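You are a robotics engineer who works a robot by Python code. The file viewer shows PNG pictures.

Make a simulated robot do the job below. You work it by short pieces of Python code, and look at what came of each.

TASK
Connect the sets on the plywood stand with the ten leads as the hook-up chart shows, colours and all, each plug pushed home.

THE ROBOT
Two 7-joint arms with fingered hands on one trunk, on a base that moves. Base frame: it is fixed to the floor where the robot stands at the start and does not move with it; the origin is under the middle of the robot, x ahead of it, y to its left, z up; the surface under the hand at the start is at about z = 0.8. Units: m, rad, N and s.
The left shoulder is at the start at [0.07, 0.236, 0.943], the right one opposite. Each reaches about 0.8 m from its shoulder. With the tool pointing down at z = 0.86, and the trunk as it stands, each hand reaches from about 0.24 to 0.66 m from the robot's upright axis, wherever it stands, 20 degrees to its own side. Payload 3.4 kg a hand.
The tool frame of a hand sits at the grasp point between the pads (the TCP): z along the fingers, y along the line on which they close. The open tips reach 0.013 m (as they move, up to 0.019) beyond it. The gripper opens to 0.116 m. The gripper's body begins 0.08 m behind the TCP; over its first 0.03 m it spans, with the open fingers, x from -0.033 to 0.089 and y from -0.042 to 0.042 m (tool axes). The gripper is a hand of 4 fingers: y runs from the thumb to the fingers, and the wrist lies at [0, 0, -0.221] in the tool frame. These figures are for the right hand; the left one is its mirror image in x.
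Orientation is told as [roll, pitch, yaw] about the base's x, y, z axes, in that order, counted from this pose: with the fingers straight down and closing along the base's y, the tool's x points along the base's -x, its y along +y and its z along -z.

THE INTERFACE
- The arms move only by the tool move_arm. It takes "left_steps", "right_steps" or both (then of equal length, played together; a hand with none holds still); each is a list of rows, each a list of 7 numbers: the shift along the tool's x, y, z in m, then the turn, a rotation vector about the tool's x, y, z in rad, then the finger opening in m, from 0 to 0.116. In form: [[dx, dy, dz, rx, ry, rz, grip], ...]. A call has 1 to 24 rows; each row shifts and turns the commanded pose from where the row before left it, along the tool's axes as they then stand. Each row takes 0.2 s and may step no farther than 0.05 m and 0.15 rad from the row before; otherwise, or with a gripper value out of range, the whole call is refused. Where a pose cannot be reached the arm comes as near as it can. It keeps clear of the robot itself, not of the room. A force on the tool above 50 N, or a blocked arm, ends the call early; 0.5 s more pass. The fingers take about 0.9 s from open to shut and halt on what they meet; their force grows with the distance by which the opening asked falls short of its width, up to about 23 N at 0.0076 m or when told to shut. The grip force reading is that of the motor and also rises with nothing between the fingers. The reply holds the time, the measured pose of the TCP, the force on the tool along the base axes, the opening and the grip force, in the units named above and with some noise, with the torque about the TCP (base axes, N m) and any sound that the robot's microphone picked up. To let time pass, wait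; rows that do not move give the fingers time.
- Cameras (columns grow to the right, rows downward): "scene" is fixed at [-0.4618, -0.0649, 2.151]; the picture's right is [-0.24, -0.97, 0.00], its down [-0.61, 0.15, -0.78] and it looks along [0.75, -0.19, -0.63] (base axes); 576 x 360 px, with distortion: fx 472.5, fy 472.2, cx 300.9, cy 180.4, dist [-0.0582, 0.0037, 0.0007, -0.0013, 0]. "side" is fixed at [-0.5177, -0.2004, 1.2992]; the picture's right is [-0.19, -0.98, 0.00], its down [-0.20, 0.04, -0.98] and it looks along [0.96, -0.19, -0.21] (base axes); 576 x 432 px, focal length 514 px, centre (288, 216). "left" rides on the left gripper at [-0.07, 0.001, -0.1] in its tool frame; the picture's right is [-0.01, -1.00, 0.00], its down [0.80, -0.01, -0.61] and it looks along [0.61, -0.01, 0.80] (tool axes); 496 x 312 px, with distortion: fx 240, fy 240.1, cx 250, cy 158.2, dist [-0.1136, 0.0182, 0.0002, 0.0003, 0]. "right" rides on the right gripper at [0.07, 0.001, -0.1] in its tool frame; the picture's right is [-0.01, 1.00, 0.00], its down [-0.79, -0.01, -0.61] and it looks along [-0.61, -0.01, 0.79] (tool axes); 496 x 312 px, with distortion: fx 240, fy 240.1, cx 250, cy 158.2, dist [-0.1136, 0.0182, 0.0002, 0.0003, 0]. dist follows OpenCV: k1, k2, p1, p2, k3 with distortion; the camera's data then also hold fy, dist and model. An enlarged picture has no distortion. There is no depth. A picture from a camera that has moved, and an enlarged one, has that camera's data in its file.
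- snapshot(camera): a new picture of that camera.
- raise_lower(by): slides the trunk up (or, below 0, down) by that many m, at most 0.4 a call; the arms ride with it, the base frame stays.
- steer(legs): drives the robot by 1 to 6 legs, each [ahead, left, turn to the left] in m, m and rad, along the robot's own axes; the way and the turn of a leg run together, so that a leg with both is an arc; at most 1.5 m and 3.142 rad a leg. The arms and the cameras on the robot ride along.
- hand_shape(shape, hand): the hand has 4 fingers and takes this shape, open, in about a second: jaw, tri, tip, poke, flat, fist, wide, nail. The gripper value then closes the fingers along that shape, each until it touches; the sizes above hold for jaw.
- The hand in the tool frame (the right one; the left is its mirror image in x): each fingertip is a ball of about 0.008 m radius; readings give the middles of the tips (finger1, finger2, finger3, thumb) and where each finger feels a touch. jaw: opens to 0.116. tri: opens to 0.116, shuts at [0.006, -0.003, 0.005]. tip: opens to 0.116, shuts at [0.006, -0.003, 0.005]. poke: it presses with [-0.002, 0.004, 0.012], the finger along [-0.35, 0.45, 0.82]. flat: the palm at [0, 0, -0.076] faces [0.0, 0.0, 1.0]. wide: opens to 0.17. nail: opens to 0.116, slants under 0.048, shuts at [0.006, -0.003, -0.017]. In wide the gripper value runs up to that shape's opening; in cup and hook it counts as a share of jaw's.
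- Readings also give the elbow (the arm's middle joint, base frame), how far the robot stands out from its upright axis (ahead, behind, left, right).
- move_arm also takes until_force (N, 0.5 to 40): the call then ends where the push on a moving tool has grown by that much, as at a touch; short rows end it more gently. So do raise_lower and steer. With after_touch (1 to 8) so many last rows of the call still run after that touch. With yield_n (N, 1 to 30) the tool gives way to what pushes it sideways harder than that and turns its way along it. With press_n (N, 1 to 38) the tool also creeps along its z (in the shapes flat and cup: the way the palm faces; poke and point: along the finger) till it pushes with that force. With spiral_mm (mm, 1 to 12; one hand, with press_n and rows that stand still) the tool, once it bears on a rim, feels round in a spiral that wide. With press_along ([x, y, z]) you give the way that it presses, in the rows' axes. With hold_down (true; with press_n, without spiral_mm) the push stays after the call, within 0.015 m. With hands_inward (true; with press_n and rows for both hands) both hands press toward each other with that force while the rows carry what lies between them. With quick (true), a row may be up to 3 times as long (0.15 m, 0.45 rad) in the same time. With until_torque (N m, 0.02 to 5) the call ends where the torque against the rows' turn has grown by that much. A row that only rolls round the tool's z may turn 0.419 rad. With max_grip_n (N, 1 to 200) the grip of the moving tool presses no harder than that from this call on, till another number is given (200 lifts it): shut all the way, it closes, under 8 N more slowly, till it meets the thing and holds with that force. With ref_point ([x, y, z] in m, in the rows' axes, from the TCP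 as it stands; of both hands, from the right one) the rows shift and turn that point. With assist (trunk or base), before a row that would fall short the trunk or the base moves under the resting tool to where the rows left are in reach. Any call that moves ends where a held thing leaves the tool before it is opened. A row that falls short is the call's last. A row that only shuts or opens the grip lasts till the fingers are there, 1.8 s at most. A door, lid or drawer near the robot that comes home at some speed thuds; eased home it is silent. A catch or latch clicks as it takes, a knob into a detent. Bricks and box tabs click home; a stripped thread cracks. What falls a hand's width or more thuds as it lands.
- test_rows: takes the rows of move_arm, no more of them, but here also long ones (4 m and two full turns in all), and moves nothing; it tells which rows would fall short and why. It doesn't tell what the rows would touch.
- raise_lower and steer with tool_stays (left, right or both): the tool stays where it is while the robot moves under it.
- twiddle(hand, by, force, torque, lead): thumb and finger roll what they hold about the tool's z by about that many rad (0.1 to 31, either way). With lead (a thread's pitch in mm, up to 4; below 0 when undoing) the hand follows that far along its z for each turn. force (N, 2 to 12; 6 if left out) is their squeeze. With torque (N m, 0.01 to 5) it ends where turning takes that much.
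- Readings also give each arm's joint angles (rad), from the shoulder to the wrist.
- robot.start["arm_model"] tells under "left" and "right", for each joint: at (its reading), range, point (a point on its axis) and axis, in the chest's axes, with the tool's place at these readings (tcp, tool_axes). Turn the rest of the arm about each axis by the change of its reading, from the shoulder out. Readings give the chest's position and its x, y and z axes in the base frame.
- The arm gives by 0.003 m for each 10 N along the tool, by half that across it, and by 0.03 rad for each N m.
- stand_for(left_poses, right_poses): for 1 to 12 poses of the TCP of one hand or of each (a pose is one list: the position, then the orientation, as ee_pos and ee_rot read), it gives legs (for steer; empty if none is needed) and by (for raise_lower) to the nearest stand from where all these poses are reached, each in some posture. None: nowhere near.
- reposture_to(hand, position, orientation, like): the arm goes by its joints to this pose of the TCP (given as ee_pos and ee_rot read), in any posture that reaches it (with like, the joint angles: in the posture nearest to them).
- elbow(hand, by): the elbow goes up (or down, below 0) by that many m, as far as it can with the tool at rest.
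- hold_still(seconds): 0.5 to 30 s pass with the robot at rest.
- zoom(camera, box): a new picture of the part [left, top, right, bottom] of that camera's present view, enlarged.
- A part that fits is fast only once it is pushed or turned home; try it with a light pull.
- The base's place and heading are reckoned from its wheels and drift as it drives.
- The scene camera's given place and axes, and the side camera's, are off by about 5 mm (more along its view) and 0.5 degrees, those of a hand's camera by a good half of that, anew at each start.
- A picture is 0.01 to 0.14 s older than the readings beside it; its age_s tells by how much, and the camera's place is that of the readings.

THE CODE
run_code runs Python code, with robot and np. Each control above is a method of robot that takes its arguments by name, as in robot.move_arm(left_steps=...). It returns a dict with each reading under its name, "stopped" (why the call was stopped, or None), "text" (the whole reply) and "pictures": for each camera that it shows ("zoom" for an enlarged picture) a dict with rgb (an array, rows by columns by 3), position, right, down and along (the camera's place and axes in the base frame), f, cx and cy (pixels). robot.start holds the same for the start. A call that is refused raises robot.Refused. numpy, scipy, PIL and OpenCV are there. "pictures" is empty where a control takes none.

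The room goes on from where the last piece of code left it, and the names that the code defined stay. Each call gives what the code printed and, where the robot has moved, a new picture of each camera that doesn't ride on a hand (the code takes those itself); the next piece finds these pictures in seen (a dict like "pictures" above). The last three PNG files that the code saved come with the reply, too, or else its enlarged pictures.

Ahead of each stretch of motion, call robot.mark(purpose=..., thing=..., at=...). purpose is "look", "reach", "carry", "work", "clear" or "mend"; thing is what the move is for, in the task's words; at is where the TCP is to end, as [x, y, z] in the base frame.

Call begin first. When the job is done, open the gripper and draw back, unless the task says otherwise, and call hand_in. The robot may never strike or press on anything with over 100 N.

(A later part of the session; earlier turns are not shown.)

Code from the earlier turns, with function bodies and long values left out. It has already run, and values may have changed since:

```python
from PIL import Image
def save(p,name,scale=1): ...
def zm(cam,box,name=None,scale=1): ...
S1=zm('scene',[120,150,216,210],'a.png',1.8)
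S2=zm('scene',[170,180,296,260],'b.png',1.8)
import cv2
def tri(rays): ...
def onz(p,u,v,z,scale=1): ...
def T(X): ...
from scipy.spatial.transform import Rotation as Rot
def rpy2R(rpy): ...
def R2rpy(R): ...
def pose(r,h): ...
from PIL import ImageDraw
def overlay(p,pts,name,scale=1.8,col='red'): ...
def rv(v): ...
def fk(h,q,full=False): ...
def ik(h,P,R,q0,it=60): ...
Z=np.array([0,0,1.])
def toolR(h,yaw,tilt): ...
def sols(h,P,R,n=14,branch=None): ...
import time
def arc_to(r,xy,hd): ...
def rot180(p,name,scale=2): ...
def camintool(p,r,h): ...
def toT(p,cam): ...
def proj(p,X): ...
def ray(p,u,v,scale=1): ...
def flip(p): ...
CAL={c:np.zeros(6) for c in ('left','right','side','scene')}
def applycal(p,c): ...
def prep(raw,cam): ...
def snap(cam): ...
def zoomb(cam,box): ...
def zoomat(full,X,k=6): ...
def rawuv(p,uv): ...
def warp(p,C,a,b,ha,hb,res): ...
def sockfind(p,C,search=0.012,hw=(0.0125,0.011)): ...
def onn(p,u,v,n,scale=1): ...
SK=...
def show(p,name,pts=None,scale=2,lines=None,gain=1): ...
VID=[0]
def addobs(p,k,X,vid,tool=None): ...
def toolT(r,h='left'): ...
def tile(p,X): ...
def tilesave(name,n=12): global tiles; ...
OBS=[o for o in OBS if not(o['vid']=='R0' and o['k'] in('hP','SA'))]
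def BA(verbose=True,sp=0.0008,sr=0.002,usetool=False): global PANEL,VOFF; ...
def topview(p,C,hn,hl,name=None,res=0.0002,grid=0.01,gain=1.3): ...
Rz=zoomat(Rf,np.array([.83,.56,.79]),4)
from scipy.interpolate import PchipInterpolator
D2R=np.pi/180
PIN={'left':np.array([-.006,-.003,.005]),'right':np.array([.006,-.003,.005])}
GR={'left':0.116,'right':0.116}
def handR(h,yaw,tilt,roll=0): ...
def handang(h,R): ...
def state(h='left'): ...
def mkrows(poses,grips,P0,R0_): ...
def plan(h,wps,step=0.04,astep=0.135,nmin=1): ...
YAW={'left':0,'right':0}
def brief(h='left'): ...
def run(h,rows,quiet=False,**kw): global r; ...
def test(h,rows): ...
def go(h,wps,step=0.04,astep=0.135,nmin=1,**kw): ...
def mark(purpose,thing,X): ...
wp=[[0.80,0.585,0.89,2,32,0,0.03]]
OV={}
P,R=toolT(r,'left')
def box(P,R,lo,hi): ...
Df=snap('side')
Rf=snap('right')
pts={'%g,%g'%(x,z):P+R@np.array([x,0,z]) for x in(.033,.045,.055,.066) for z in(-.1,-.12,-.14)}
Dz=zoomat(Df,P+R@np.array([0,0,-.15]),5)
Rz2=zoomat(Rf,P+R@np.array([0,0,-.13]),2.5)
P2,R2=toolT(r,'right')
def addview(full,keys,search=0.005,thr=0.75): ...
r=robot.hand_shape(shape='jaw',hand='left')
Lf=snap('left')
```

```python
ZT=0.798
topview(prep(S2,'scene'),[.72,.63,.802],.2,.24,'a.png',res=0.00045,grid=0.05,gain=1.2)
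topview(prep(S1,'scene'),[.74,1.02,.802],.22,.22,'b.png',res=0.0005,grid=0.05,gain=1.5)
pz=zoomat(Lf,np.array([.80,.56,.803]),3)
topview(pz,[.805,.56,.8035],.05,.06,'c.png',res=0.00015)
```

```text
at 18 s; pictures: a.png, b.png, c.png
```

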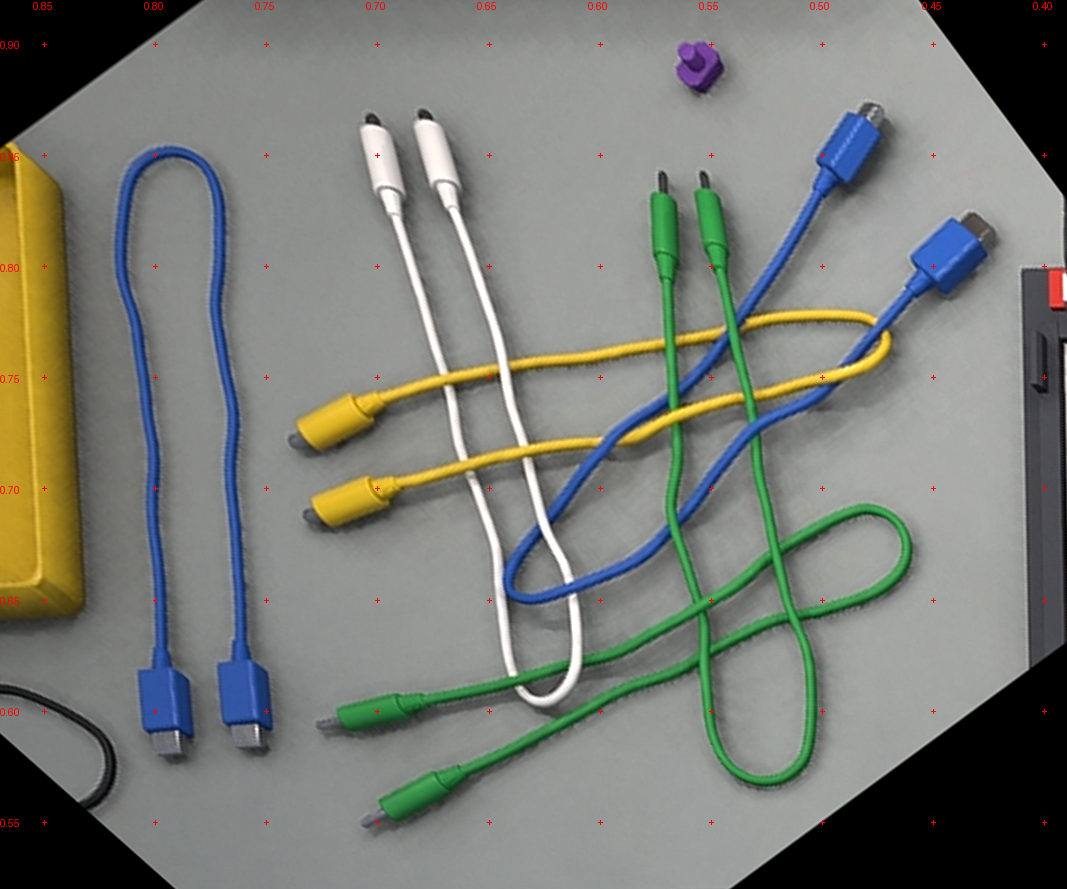

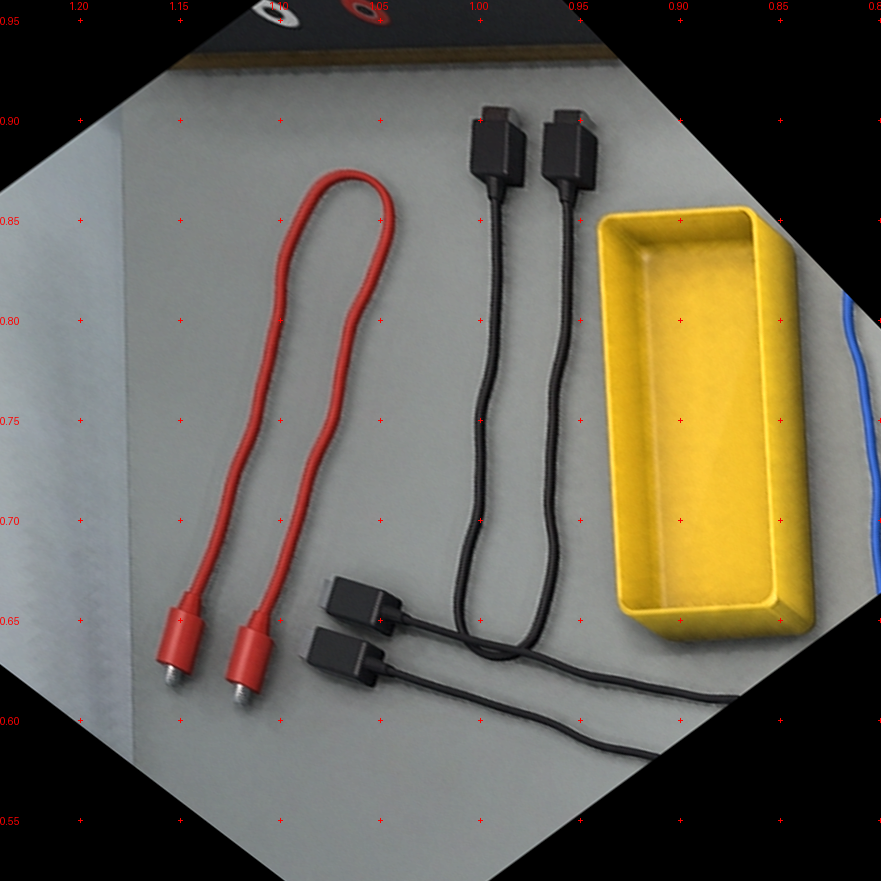

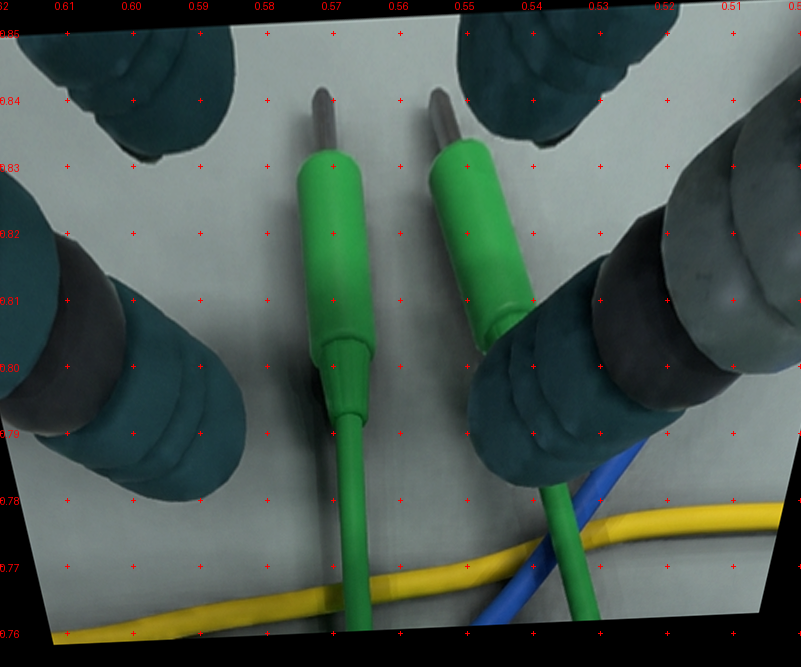

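```python
from scipy.optimize import minimize
from scipy.ndimage import map_coordinates
DIM={'rca':dict(L=.026,r=.0065,Lt=.008,rt=.003,Lr=.011,r1=.004,r2=.0026),
     'jack':dict(L=.026,r=.005,Lt=.012,rt=.00175,Lr=.011,r1=.0035,r2=.0022),
     'usb':dict(L=.028,w=.009,h=.005,Lt=.009,wt=.006,ht=.0023,Lr=.011,r1=.0035,r2=.0024),
     'hdmi':dict(L=.028,w=.0105,h=.0055,Lt=.008,wt=.007,ht=.0023,Lr=.011,r1=.004,r2=.0026)}
_a=np.linspace(0,2*np.pi,24,endpoint=False)
def ring(x,rr): return np.column_stack([np.full(24,x),rr*np.cos(_a),rr*np.sin(_a)])
def rect(x,w,h,b=0): return np.array([[x,sy*(w-p),sz*(h-q)] for sy in(-1,1) for sz in(-1,1) for p,q in((b,0),(0,b))])
def parts(d):
    rel=np.vstack([ring(-d['L'],d['r1']),ring(-d['L']-d['Lr'],d['r2'])])
    if 'r' in d: return [np.vstack([ring(0,d['r']-.0003),ring(-.0005,d['r']),ring(-d['L']+.0005,d['r']),ring(-d['L'],d['r']-.0003)]),rel,np.vstack([ring(0,d['rt']),ring(d['Lt']-d['rt']*.8,d['rt']),ring(d['Lt'],d['rt']*.45)])]
    b=.0008
    return [np.vstack([rect(0,d['w']-b,d['h']-b),rect(-b,d['w'],d['h'],b),rect(-d['L']+b,d['w'],d['h'],b),rect(-d['L'],d['w']-b,d['h']-b)]),rel,np.vstack([rect(0,d['wt'],d['ht']),rect(d['Lt']-.0015,d['wt'],d['ht']),rect(d['Lt'],d['wt']-.001,d['ht']-.001)])]
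def plugR(yaw,pitch,roll): return Rot.from_euler('ZYX',[yaw,-pitch,roll],degrees=True).as_matrix()
def hulls(p,v,d):
    R=plugR(*v[3:6]);return [cv2.convexHull(proj(p,v[:3]+q@R.T).astype(np.float32))[:,0] for q in parts(d)]
def outline(p,v,d,N=(90,36,24)):
    H=hulls(p,v,d);out=[]
    for i,h in enumerate(H):
        c=np.vstack([h,h[:1]]).astype(float);e=np.diff(c,axis=0);L=np.linalg.norm(e,axis=1);s=np.r_[0,np.cumsum(L)]
        t=(np.arange(N[i])+.5)/N[i]*s[-1];j=np.clip(np.searchsorted(s,t)-1,0,len(L)-1)
        pt=c[j]+e[j]*((t-s[j])/L[j])[:,None];nr=np.column_stack([e[j,1],-e[j,0]])/L[j][:,None];keep=np.ones(len(pt),bool)
        for m,g in enumerate(H):
            if m!=i:
                g=g.astype(float);ge=np.roll(g,-1,0)-g;cr=ge[None,:,0]*(pt[:,None,1]-g[None,:,1])-ge[None,:,1]*(pt[:,None,0]-g[None,:,0])
                keep&=~((cr>=0).all(1)|(cr<=0).all(1))
        out.append((pt,nr,keep,s[-1]/N[i]))
    return out
def fitplug(pics,v0,d,free,blurs=(6,3,1.5),dfree=(),con=None,mode='lab',prior=None):
    """v = body front centre, yaw, pitch, roll; con(v) may tie the fixed ones to the free ones"""
    sc=np.array([.001,.001,.001,3,3,6]);v0=np.array(v0,float);d=dict(d);x=np.r_[np.zeros(len(free)),np.zeros(len(dfree))];d0=dict(d)
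    def unpack(x):
        v=v0.copy();v[list(free)]+=x[:len(free)]*sc[list(free)];dd=dict(d0)
        for k,y in zip(dfree,x[len(free):]): dd[k]=d0[k]+y*.0005
        return (con(v,dd) if con else v),dd
    for b in blurs:
        GG=[]
        for p in pics:
            pm=p['f']/np.linalg.norm(v0[:3]-p['position'])*.001;sg=max(0.7,b*pm/6)
            im=cv2.GaussianBlur(cv2.cvtColor(np.asarray(p['rgb']).astype(np.uint8),cv2.COLOR_RGB2LAB).astype(np.float32),(0,0),sg)
            im[...,1:]*=2
            GG.append((cv2.Sobel(im,cv2.CV_32F,1,0)/8*sg,cv2.Sobel(im,cv2.CV_32F,0,1)/8*sg,pm))
        def f(x):
            v,dd=unpack(x);tot=0
            for p,(gx,gy,pm) in zip(pics,GG):
                for pt,nr,keep,ds in outline(p,v,dd):
                    mx=(pt[:,:1]-.5).astype(np.float32);my=(pt[:,1:]-.5).astype(np.float32)
                    g=cv2.remap(gx,mx,my,cv2.INTER_LINEAR)[:,0]*nr[:,:1]+cv2.remap(gy,mx,my,cv2.INTER_LINEAR)[:,0]*nr[:,1:]
                    tot+=(np.sqrt(np.linalg.norm(g,axis=1))*keep).sum()*ds/pm
            return -tot+(prior(v) if prior else 0)
        for rep in range(2):
            so=minimize(f,x,method='Nelder-Mead',options=dict(initial_simplex=np.vstack([x,x+np.eye(len(x))*b/5*(1 if rep==0 else -.6)]),xatol=.02,fatol=.02,maxfev=500));x=so.x
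    v,dd=unpack(x);return v,dd,-so.fun
def drawplug(p,v,d,name,pts=None,scale=2,gain=1.2):
    im=Image.fromarray(np.clip(np.asarray(p['rgb'])*float(gain),0,255).astype(np.uint8));im=im.resize((int(im.width*scale),int(im.height*scale)),Image.LANCZOS);dr=ImageDraw.Draw(im)
    for vv in (v if isinstance(v,list) else [v]):
        for h in hulls(p,vv,d): dr.line([tuple(q*scale) for q in np.vstack([h,h[:1]])],fill='magenta')
    for k,X in (pts or {}).items():
        u,w=proj(p,X)*scale;dr.ellipse([u-2,w-2,u+2,w+2],outline='red');dr.text((u+4,w-4),str(k),fill='red')
    if name: im.save(name)
    return im
t0=time.time()
pz=zoomat(Lf,np.array([.812,.565,.803]),5);dz=zoomat(Df,np.array([.812,.565,.803]),6)
v,dd,s_=fitplug([pz],[.829,.5705,.803,3.5,0,0],DIM['jack'],[0,1,3],dfree=('L','r','Lt','Lr','r1','r2'));print(v,dd,s_,time.time()-t0)
drawplug(pz,v,dd,'a.png');drawplug(dz,v,dd,'b.png',scale=2)
PG1=pz
```

```text
[0.8291 0.5708 0.803  4.6768 0.     0.    ] {'L': np.float64(0.028037353336284678), 'r': np.float64(0.004894056368557439), 'Lt': np.float64(0.0126471760112574), 'rt': 0.00175, 'Lr': np.float64(0.015600887064320673), 'r1': np.float64(0.003973415717803597), 'r2': np.float64(0.0016116328299070678)} 421.3155830911008 6.05328893661499
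at 18 s; pictures: a.png, b.png
```

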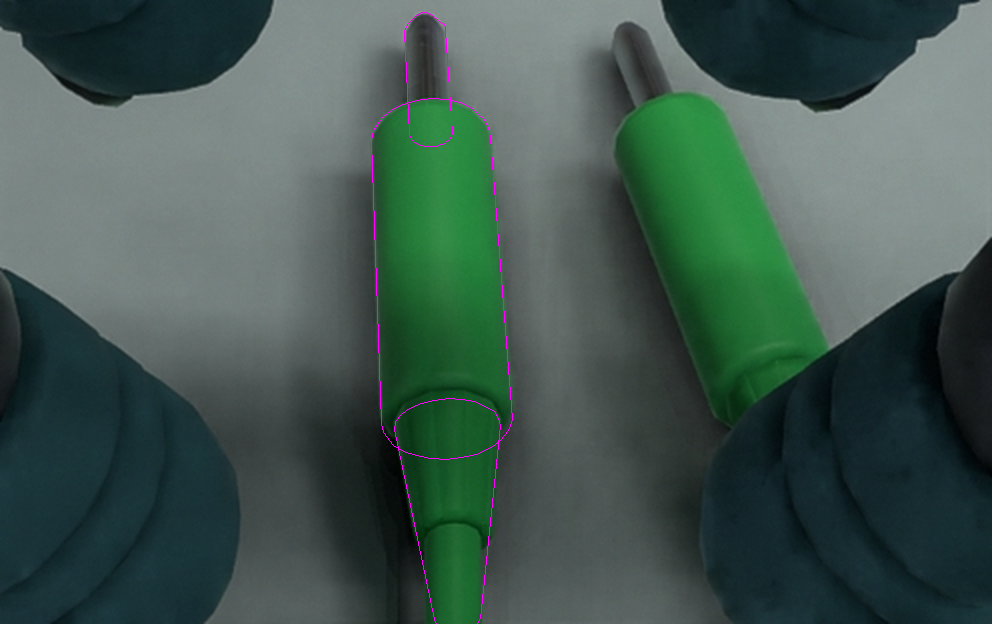

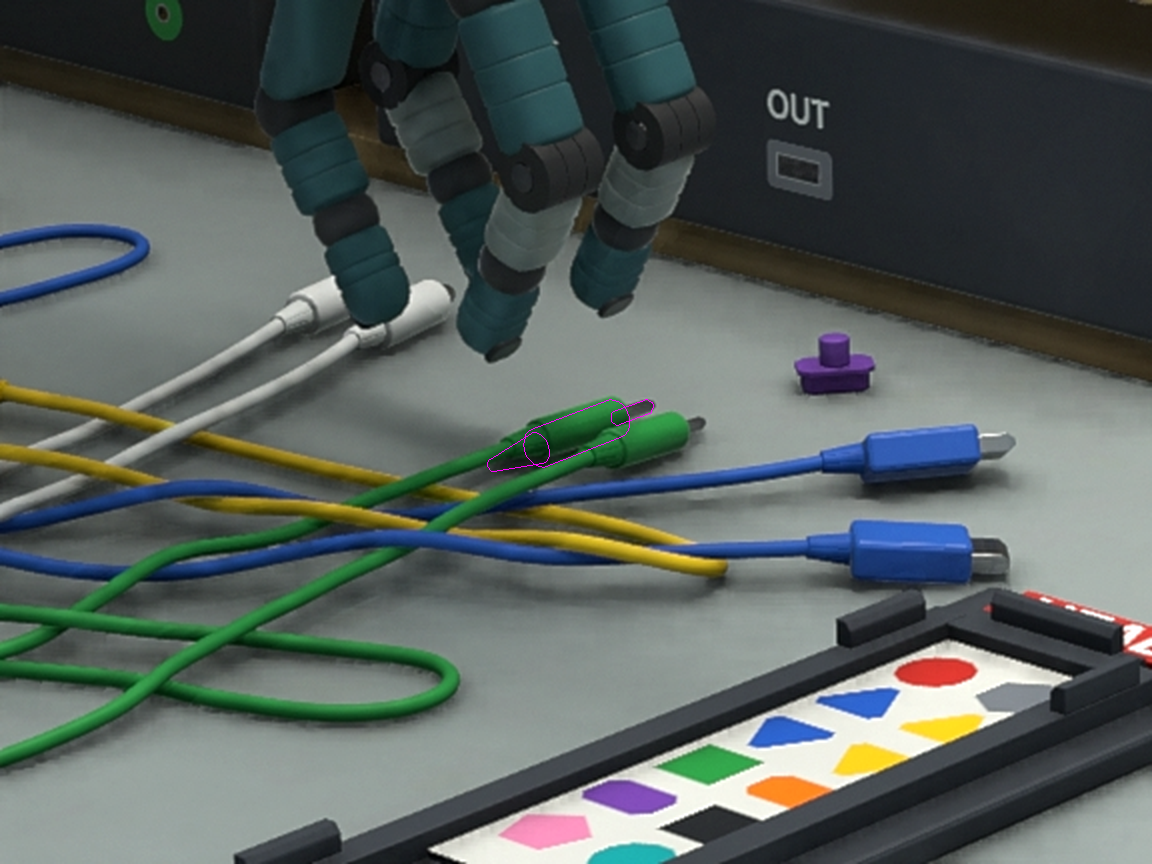

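```python
DIM['jack'].update(L=.0275,r=.005,Lt=.0125,Lr=.010,r1=.0039,r2=.0025)
ZT=0.7995
wp=[[0.77,0.64,0.862,55,3,0,0.028],[0.735,0.706,0.848,112,3,0,0.026]]
rows,V=plan('left',wp);print(len(rows),test('left',rows))
mark('reach','yellow lead plug',wp[-1]);go('left',wp)
Lf=snap('left');show(Lf,'a.png')
pz=zoomat(Lf,np.array([.730,.712,.806]),4)
v,dd,s_=fitplug([pz],[.724,.731,.806,113,0,0],DIM['rca'],[0,1,3]);print(v,s_)
drawplug(pz,v,dd,'b.png')
```

```text
16 every row is in reach
left fingertips at the last pose, as now bent (base frame): [[1.016, -0.142, 0.845], [1.033, -0.108, 0.846], [0.999, -0.09, 0.846], [0.98, -0.123, 0.844]]
t22.1 pinch [0.7371 0.7072 0.8468] ang [111.8   2.8  -0.3] F [-0.2  0.8 -0.1] gap 0.0259 gf 0.0 elb [0.67 0.97 1.14] q [ 1.45  0.38 -1.77  1.79  1.41 -1.41  1.8 ] stop: None ["left joints allow a turn about the tool's z of: [4.712, -1.222]"]
[  0.7227   0.732    0.806  113.3382   0.       0.    ] 291.74860736939144
at 22 s; pictures: scene, side, a.png, b.png
```

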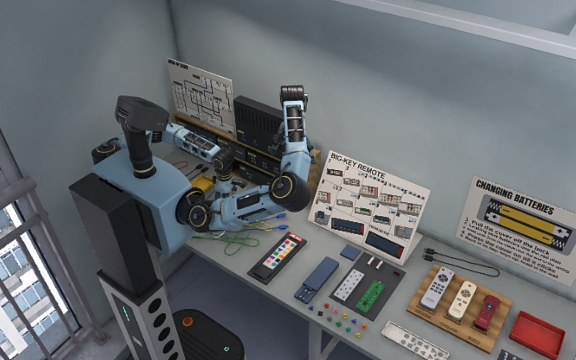

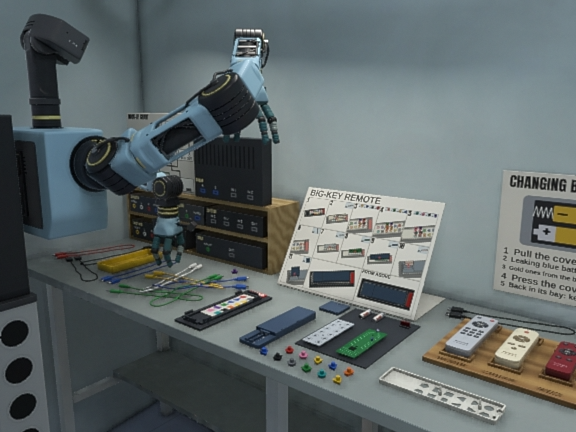

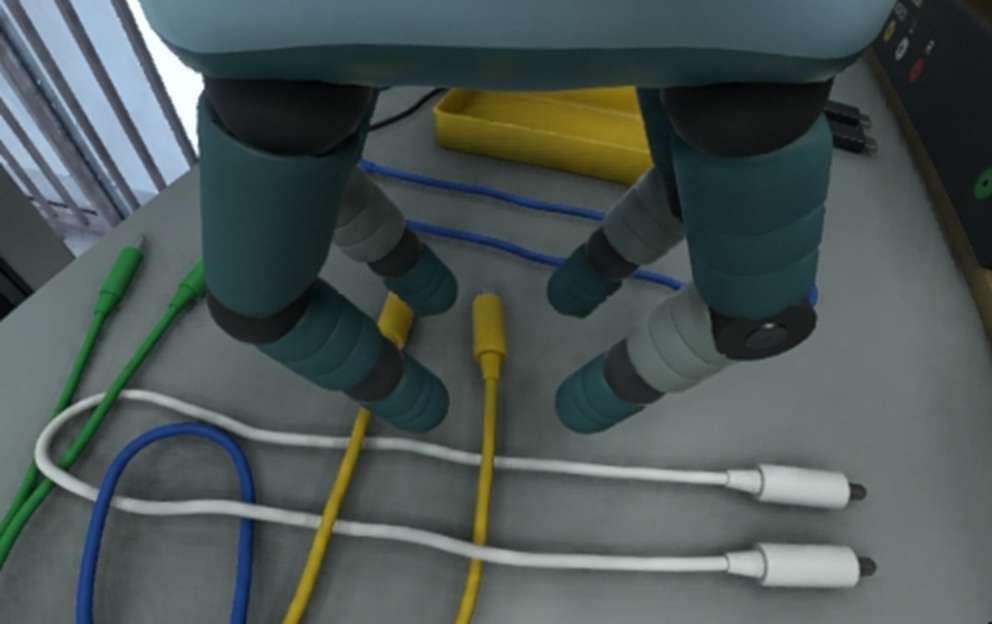

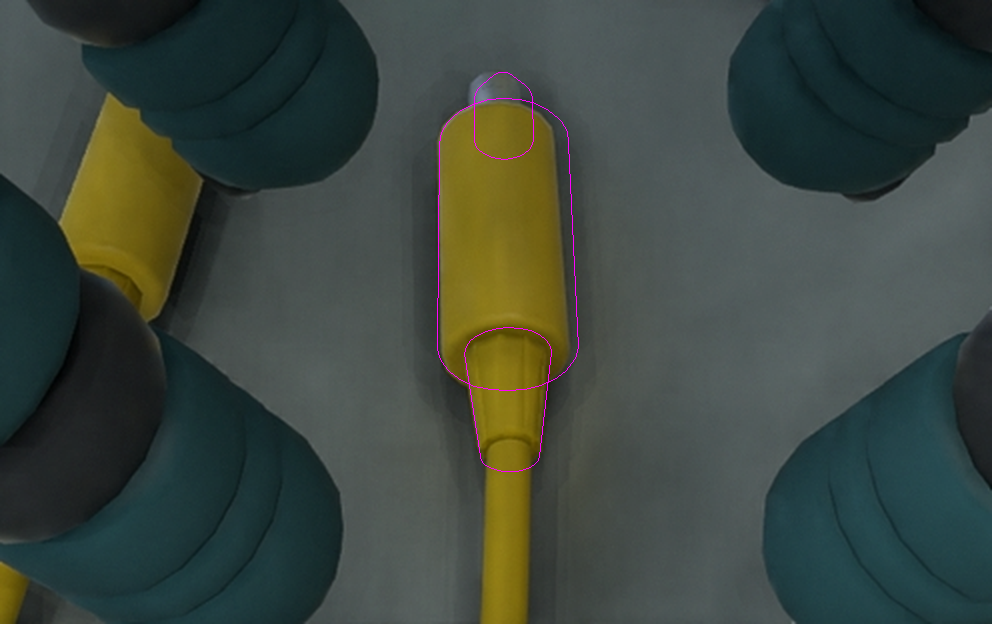

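```python
def cit(p,tool):
    P,R=tool;return R.T@(p['position']-P),R.T@np.column_stack([p['right'],p['down'],p['along']])
seenv=set()
for o in OBS:
    if o['cam']=='left' and o['vid'] not in seenv:
        seenv.add(o['vid']);a,b=cit(o['raw'],o['tool']);print(o['vid'],a,b[:,0],b[:,2])
a,b=cit(Lf['raw'],toolT(r));print('now',a,b[:,0],b[:,2])
dz=zoomat(Df,np.array([.730,.712,.806]),6)
v,dd,s_=fitplug([pz],v,{**DIM['rca'],'r':.006},[0,1,3],dfree=('r','L'),blurs=(3,1.5));print(v,dd,s_)
P,R=toolT(r)
def ballpts(p,C,rad=.008):
    d=C-p['position'];d/=np.linalg.norm(d);a=np.cross(d,Z);a/=np.linalg.norm(a);b=np.cross(d,a)
    return [C+rad*(np.cos(t)*a+np.sin(t)*b) for t in np.linspace(0,2*np.pi,40)]
tips=[P+R@np.array(t) for t in r['left_fingertips']];print(r['left_fingertips'])
pz3=zoomat(Lf,P+R@np.array([0,0,.005]),3)
show(pz3,'a.png',lines=[ballpts(pz3,c) for c in tips],gain=1.5)
drawplug(dz,v,dd,'b.png')
pw=zoomat(Lf,np.array([.745,.68,.803]),3)
topview(pw,[.738,.695,.803],.035,.05,'c.png',res=0.00015)
```

```text
L0 [-0.0705  0.0023 -0.1003] [-0.0078 -1.      0.0018] [ 0.6076 -0.0034  0.7942]
L1 [-0.0711  0.0017 -0.1017] [-0.0097 -1.     -0.0022] [ 0.6052 -0.0076  0.796 ]
now [-0.0712 -0.0016 -0.101 ] [-0.0093 -1.     -0.0004] [ 0.6082 -0.006   0.7937]
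[  0.7219   0.7318   0.806  114.6491   0.       0.    ] {'L': np.float64(0.026792819125337007), 'r': np.float64(0.0058586676562587805), 'Lt': 0.008, 'rt': 0.003, 'Lr': 0.011, 'r1': 0.004, 'r2': 0.0026} 391.2898089627203
[[-0.0193, 0.0214, 0.0046], [0.0192, 0.0212, 0.0048], [0.0187, -0.0212, 0.0046], [-0.0188, -0.0215, 0.0052]]
at 22 s; pictures: a.png, b.png, c.png
```

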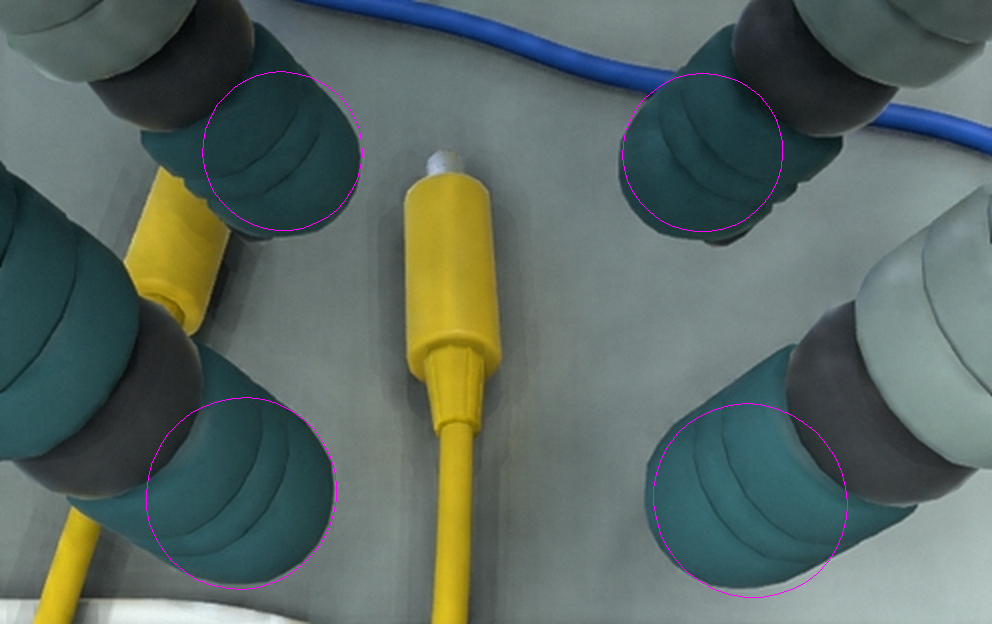

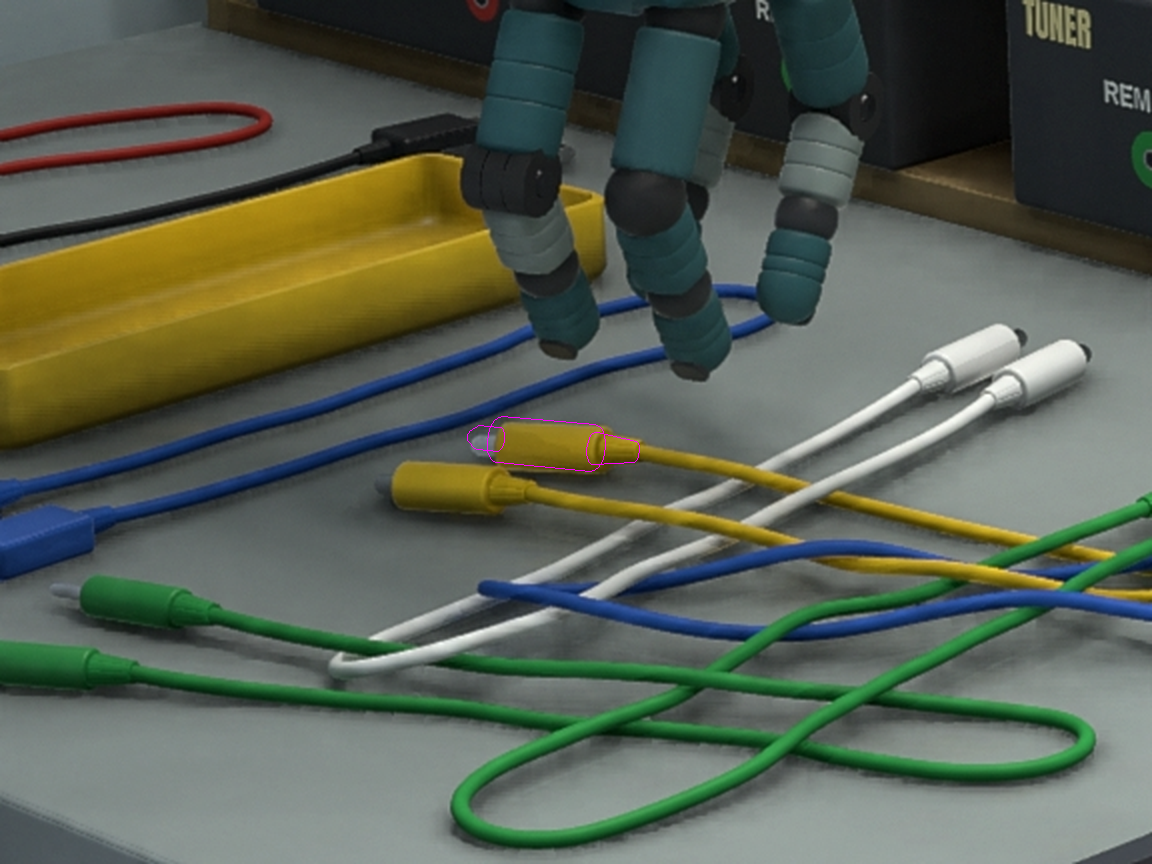

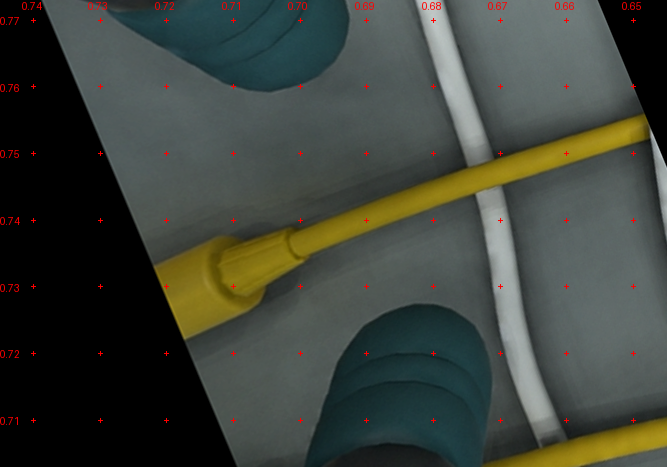

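```python
DIM['rca'].update(L=.0265,r=.006,Lt=.0085,Lr=.010,r1=.004,r2=.0026)
_c=cit(applycal(Lf['raw'],CAL['left']),toolT(r));CIT={'left':(_c[0]+np.array([0,-.0003,0]),_c[1])};print(CIT)
CITRAW={'left':None}
def camtool(full):
    c=applycal(full['raw'],CAL[full['cam']]);M=np.column_stack([c['right'],c['down'],c['along']]);t,Mc=CIT[full['cam']]
    R=M@Mc.T;return c['position']-R@t,R
_toolT0=toolT
USECAM={'left':True,'right':False}
def curtool(h='left'):
    return camtool(snap(h)) if USECAM[h] else _toolT0(r,h)
def state(h='left',tool=None):
    P,R=tool if tool is not None else curtool(h);return P+R@PIN[h],handang(h,R)
def plan(h,wps,step=0.04,astep=0.135,nmin=1):
    tool=curtool(h);p,a=state(h,tool);W=np.array(wps,float);a[0]+=360*np.round((YAW.get(h,0)-a[0])/360)
    W=np.vstack([np.r_[p,a,GR[h]],W])
    seg=np.maximum(np.linalg.norm(np.diff(W[:,:3],axis=0),axis=1)/step,np.linalg.norm(np.diff(W[:,3:6],axis=0),axis=1)*D2R/astep);seg=np.maximum(seg,0.3)
    t=np.r_[0,np.cumsum(seg)];f=PchipInterpolator(t,W);tt=np.linspace(0,t[-1],500);V=f(tt)
    Rs=[handR(h,*v[3:6]) for v in V];Ps=np.array([v[:3]-R@PIN[h] for v,R in zip(V,Rs)])
    RR=Rot.from_matrix(np.array(Rs));da=(RR[:-1].inv()*RR[1:]).magnitude()
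    s=np.r_[0,np.cumsum(np.maximum(np.linalg.norm(np.diff(Ps,axis=0),axis=1)/step,da/astep)+1e-7)]
    N=max(nmin,int(np.ceil(s[-1])))
    k=np.r_[0.5,np.ones(N-1),0.5] if N>2 else np.ones(N)
    ts=np.interp(np.cumsum(k)/k.sum()*s[-1],s,tt);V=f(ts)
    poses=[(v[:3]-handR(h,*v[3:6])@PIN[h],handR(h,*v[3:6])) for v in V]
    return mkrows(poses,np.clip(V[:,6],0,0.116),*tool),V
PIN['left']=np.array([.019,0,.005]);PIN['right']=np.array([-.019,0,.005])
def dirv(yaw): return np.array([np.cos(yaw*D2R),np.sin(yaw*D2R),0])
def shift(h,D,n=1,grip=None,extra=0,**kw):
    R=curtool(h)[1];d=R.T@np.array(D,float)/n;g=GR[h] if grip is None else grip
    return run(h,[[*map(float,d),0,0,0,g]]*n+[[0,0,0,0,0,0,g]]*extra,**kw)
yw=v[3];G=v[:3]-0.022*dirv(yw);print(G,yw)
A=G+0.009*dirv(yw)
mark('reach','yellow lead plug',[G[0],G[1],ZT+.009])
go('left',[[A[0],A[1],ZT+0.028,yw,1.5,0,.022],[A[0],A[1],ZT+0.014,yw,1.5,0,.022]],step=0.015)
shift('left',[0,0,-0.009],n=6,until_force=2.5)
print(r['text']);print(state('left',_toolT0(r)))
Lf=snap('left');show(zoomat(Lf,state()[0]-0.015*dirv(yw),3),'a.png',gain=1.4)
show(zoomat(Df,state()[0],6),'b.png',scale=1.8)
```

```text
{'left': (array([-0.0729, -0.0032, -0.1034]), array([[-0.0093,  0.7903,  0.6126],
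       [-1.    , -0.009 , -0.0036],
       [ 0.0027, -0.6126,  0.7904]]))}
[0.731  0.7118 0.806 ] 114.64909921880553
t23.3 pinch [0.727  0.7206 0.8131] ang [114.5   1.6   0. ] F [-0.2  0.5  0.6] gap 0.0219 gf 0.0 elb [0.66 0.98 1.12] q [ 1.39  0.44 -1.81  1.83  1.33 -1.34  1.85] stop: None ["left joints allow a turn about the tool's z of: [4.887, -1.222]"]
t24.8 pinch [0.7264 0.7205 0.8086] ang [114.5   1.6   0.1] F [-0.6 -0.7  1.5] gap 0.0219 gf 0.0 elb [0.66 0.98 1.12] q [ 1.38  0.44 -1.81  1.82  1.32 -1.33  1.84] stop: stopped in row 5 (left hand): the force on the tool changed by as much as was asked; the commanded pose now lies on the row's line, as far along as the tool got ["left joints allow a turn about the tool's z of: [4.887, -1.222]", "stopped in row 5 (left hand): the force on the tool changed by as much as was asked; the commanded pose now lies on the row's line, as far along as the tool got", 'left_touch: [[-0.023, 0.0198, 0.0133], -, -, [-0.0228, -0.0209, 0.0139]]']
t: 24.8
left_ee_pos: [1.0111, -0.1007, 0.8146]
left_ee_rot: [-0.001, 0.031, -2.008]
left_wrist_force: [-0.9, 0.0, 1.5]
left_wrist_torque: [-0.05, 0.07, -0.01]
left_finger_gap: 0.0219
left_gripper_force: 0.0
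left_shape: jaw
left_fingertips: [[-0.0185, 0.0184, 0.0038], [0.0194, 0.0194, 0.0043], [0.0186, -0.0192, 0.0054], [-0.0189, -0.019, 0.0043]]
left_touch: [[-0.023, 0.0198, 0.0133], -, -, [-0.0228, -0.0209, 0.0139]]
left_joint angles: [1.381, 0.435, -1.812, 1.817, 1.323, -1.333, 1.843]
left_elbow: [1.1768, 0.1352, 1.1248]
right_ee_pos: [0.7593, -0.3443, 1.2245]
right_ee_rot: [0.0, 0.003, -0.844]
right_wrist_force: [0.6, -0.1, -0.7]
right_wrist_torque: [0.02, -0.02, 0.01]
right_finger_gap: 0.1158
right_gripper_force: 0.0
right_shape: jaw
right_fingertips: [[0.0189, 0.0659, 0.0052], [-0.0195, 0.0659, 0.0052], [-0.0196, -0.0661, 0.0049], [0.0192, -0.0661, 0.0045]]
right_joint angles: [2.473, 1.019, -1.859, 1.662, 2.093, -2.011, -0.88]
right_elbow: [0.499, -0.2774, 1.3062]
left joints allow a turn about the tool's z of: [4.887, -1.222]
trunk travel left (down, up): [-0.685, 0.255]
robot x, y, heading: [0.7172, 0.1626, -0.84]
stands out: [0.456, 0.263, 0.387, 0.526]
chest position: [0.7176, 0.1577, 1.1779]
chest axes: [[0.6648, -0.7471, -0.0023], [0.7471, 0.6648, 0.0009], [0.0009, -0.0023, 1.0]]
stopped in row 5 (left hand): the force on the tool changed by as much as was asked; the commanded pose now lies on the row's line, as far along as the tool got
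(array([0.7266, 0.7196, 0.8102]), array([114.3519,   1.7762,   0.0573]))
at 25 s; pictures: scene, side, a.png, b.png
```

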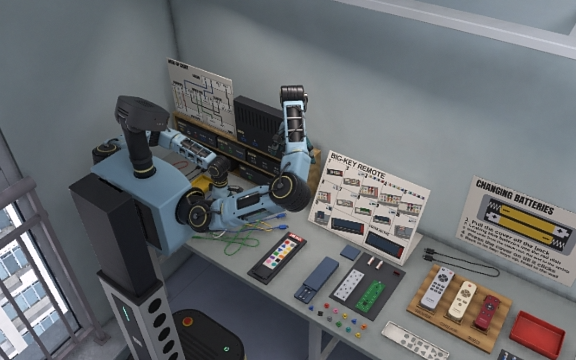

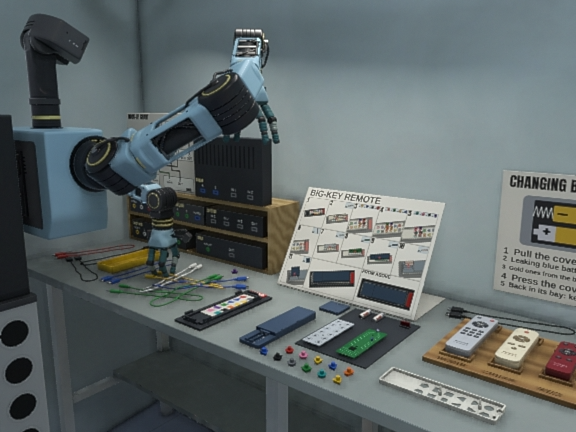

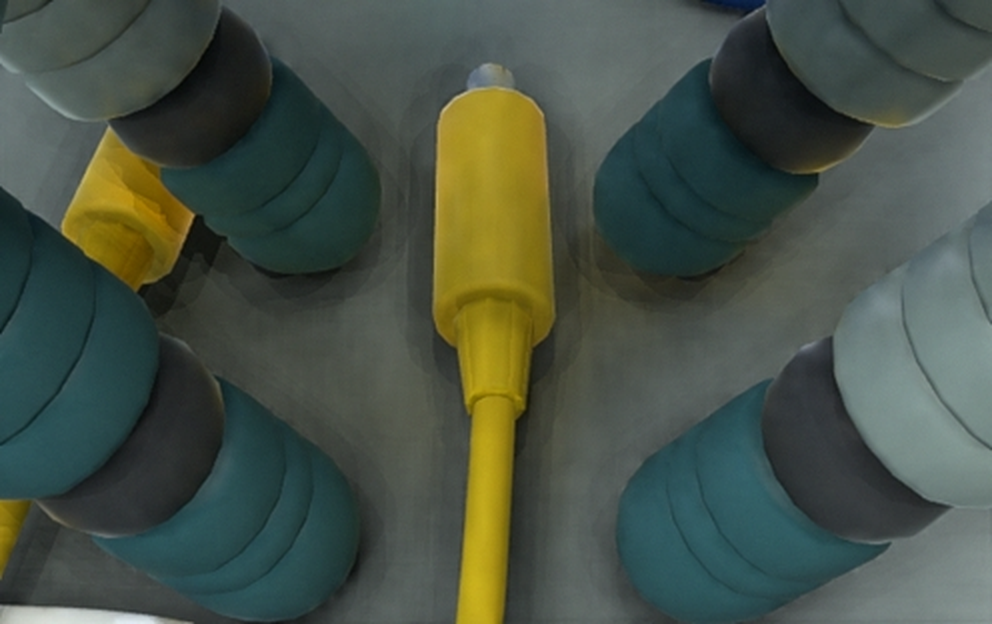

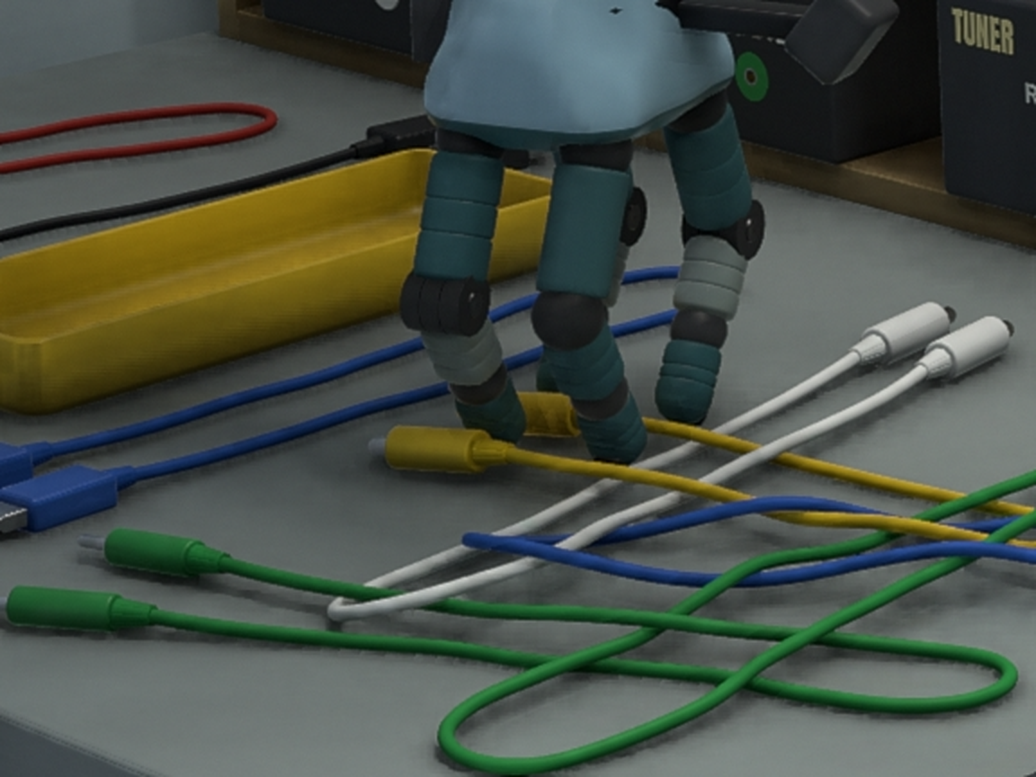

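```python
ZT=0.800
pz=zoomat(Lf,state()[0],4)
v,dd,s_=fitplug([pz],[*v[:2],ZT+.006,*v[3:]],DIM['rca'],[0,1,3],blurs=(3,1.5));print(v)
G=v[:3]-0.0215*dirv(v[3]);p0=state()[0];D=G-p0;D[2]=0.0008;print(D)
shift('left',D,n=2,quiet=True)
shift('left',[0,0,0],grip=0.0)
print(r['left_fingertips'],r.get('left_touch'))
Lf=snap('left');show(zoomat(Lf,state()[0]-0.015*dirv(yw),3),'a.png',gain=1.4)
show(zoomat(Df,state()[0],6),'b.png',scale=1.8)
```

```text
[  0.7216   0.7311   0.806  114.6752   0.       0.    ]
[ 0.0042 -0.0089  0.0008]
t27.5 pinch [0.7305 0.712  0.8125] ang [114.5   1.7  -0.1] F [ 0.3 -0.6  4.2] gap 0.0002 gf 10.4 elb [0.66 0.97 1.12] q [ 1.38  0.4  -1.8   1.78  1.33 -1.34  1.84] stop: None ["left joints allow a turn about the tool's z of: [4.712, -1.222]", 'left_mean force: [-0.24, 0.29, 1.23]', 'left_touch: [-, [0.0181, 0.0041, 0.0074], [0.0184, -0.0055, 0.0072], -]']
[[-0.0195, 0.0068, 0.0057], [0.0194, 0.0086, 0.0031], [0.0198, -0.0079, 0.0028], [-0.019, -0.006, 0.0065]] [None, [0.0181, 0.0041, 0.0074], [0.0184, -0.0055, 0.0072], None]
at 28 s; pictures: scene, side, a.png, b.png
```

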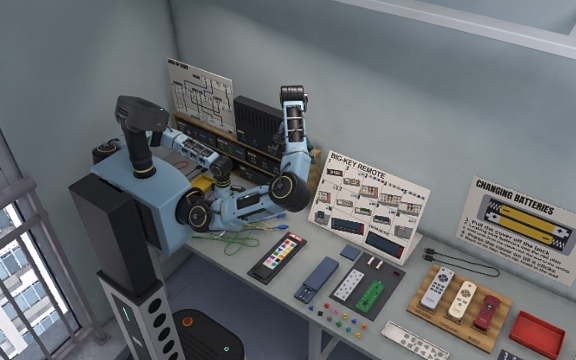

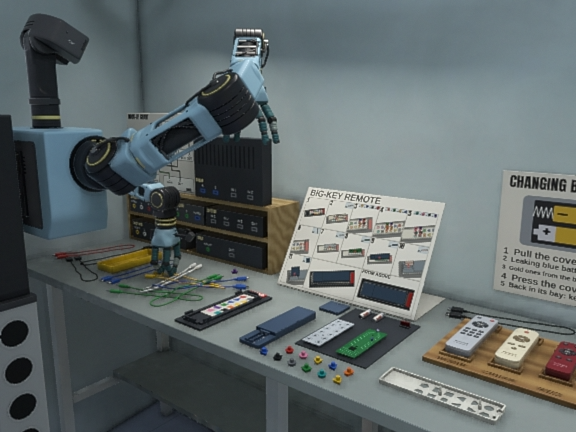

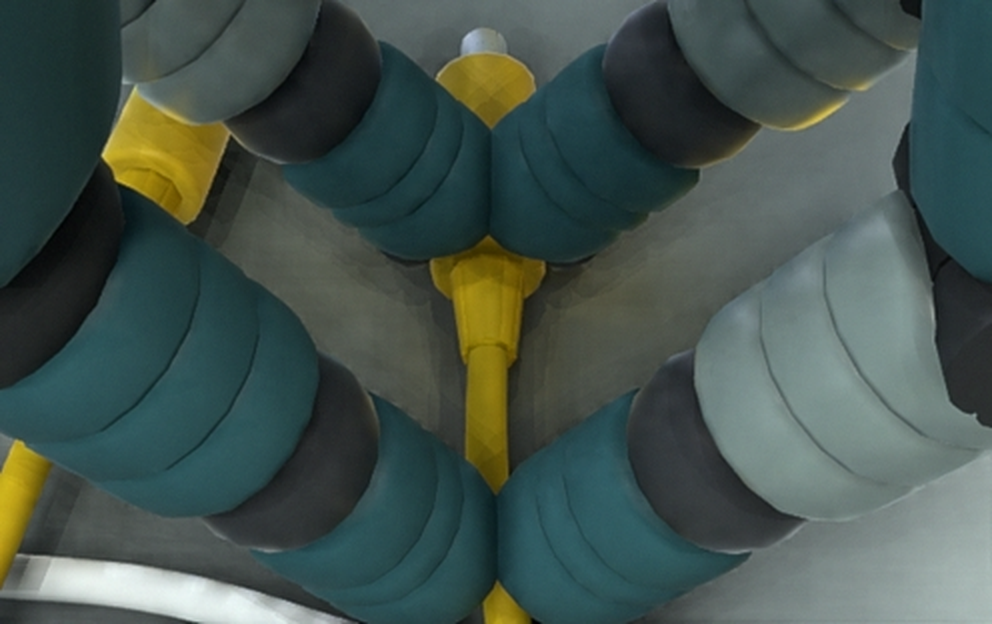

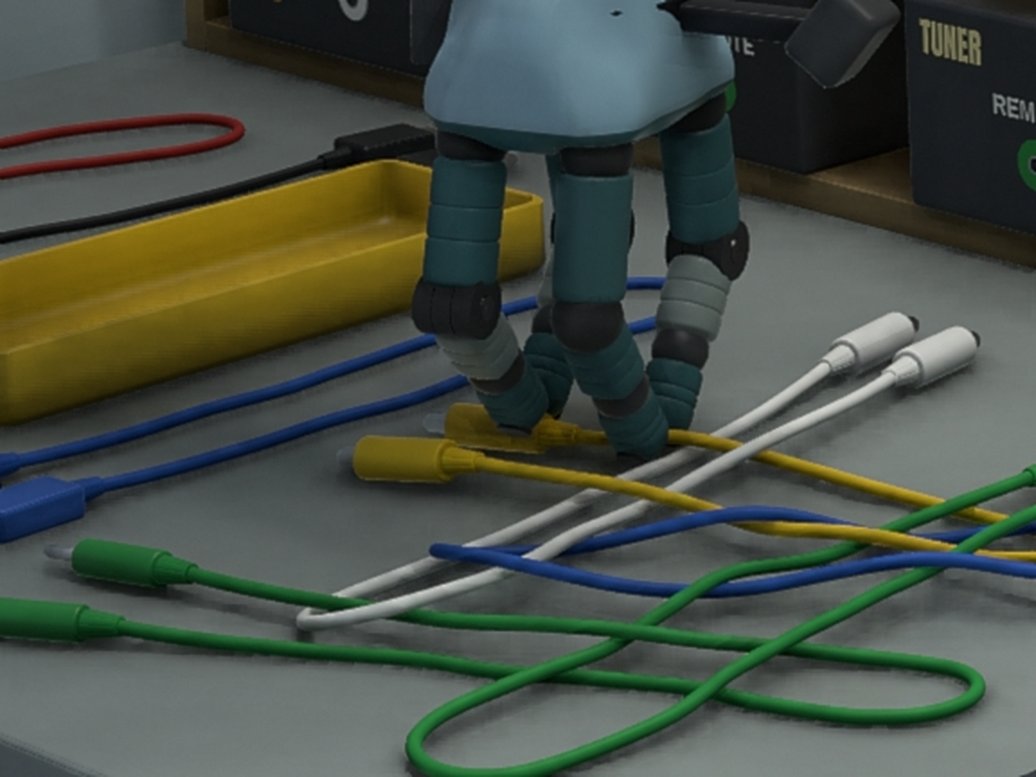

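```python
mark('mend','yellow lead plug',[G[0],G[1],0.835])
R=curtool()[1];d=R.T@np.array([0,0,0.008])
run('left',[[*map(float,d*0.5),0,0,0,0.012],[*map(float,d),0,0,0,0.024],[*map(float,d*1.5),0,0,0,0.03]],quiet=True)
r=robot.hand_shape(shape='nail',hand='left');GR['left']=0.116
print(r['left_fingertips'],r['left_finger_gap'])
p0,a0=state()
go('left',[[p0[0],p0[1],p0[2]-0.004,yw,0.5,0,.022]],nmin=5)
print(r['left_fingertips'],r['left_finger_gap'])
Lf=snap('left');show(Lf,'a.png',gain=1.2)
show(zoomat(Df,state()[0]+[0,0,.02],6),'b.png',scale=1.8)
```

```text
[[-0.019, 0.0642, 0.0047], [0.0188, 0.0634, 0.0055], [0.0194, -0.0642, 0.0049], [-0.0186, -0.065, 0.0054]] 0.1151
t31.7 pinch [0.7304 0.712  0.8291] ang [114.9   0.5   0.2] F [0.2 0.8 0. ] gap 0.0265 gf 6.1 elb [0.66 0.98 1.13] q [ 1.4   0.44 -1.77  1.83  1.35 -1.36  1.85] stop: None ["left joints allow a turn about the tool's z of: [4.887, -1.222]"]
[[-0.0187, 0.0214, -0.0169], [0.0191, 0.0213, -0.017], [0.0195, -0.0208, -0.0166], [-0.019, -0.0205, -0.017]] 0.0265
at 32 s; pictures: scene, side, a.png, b.png
```

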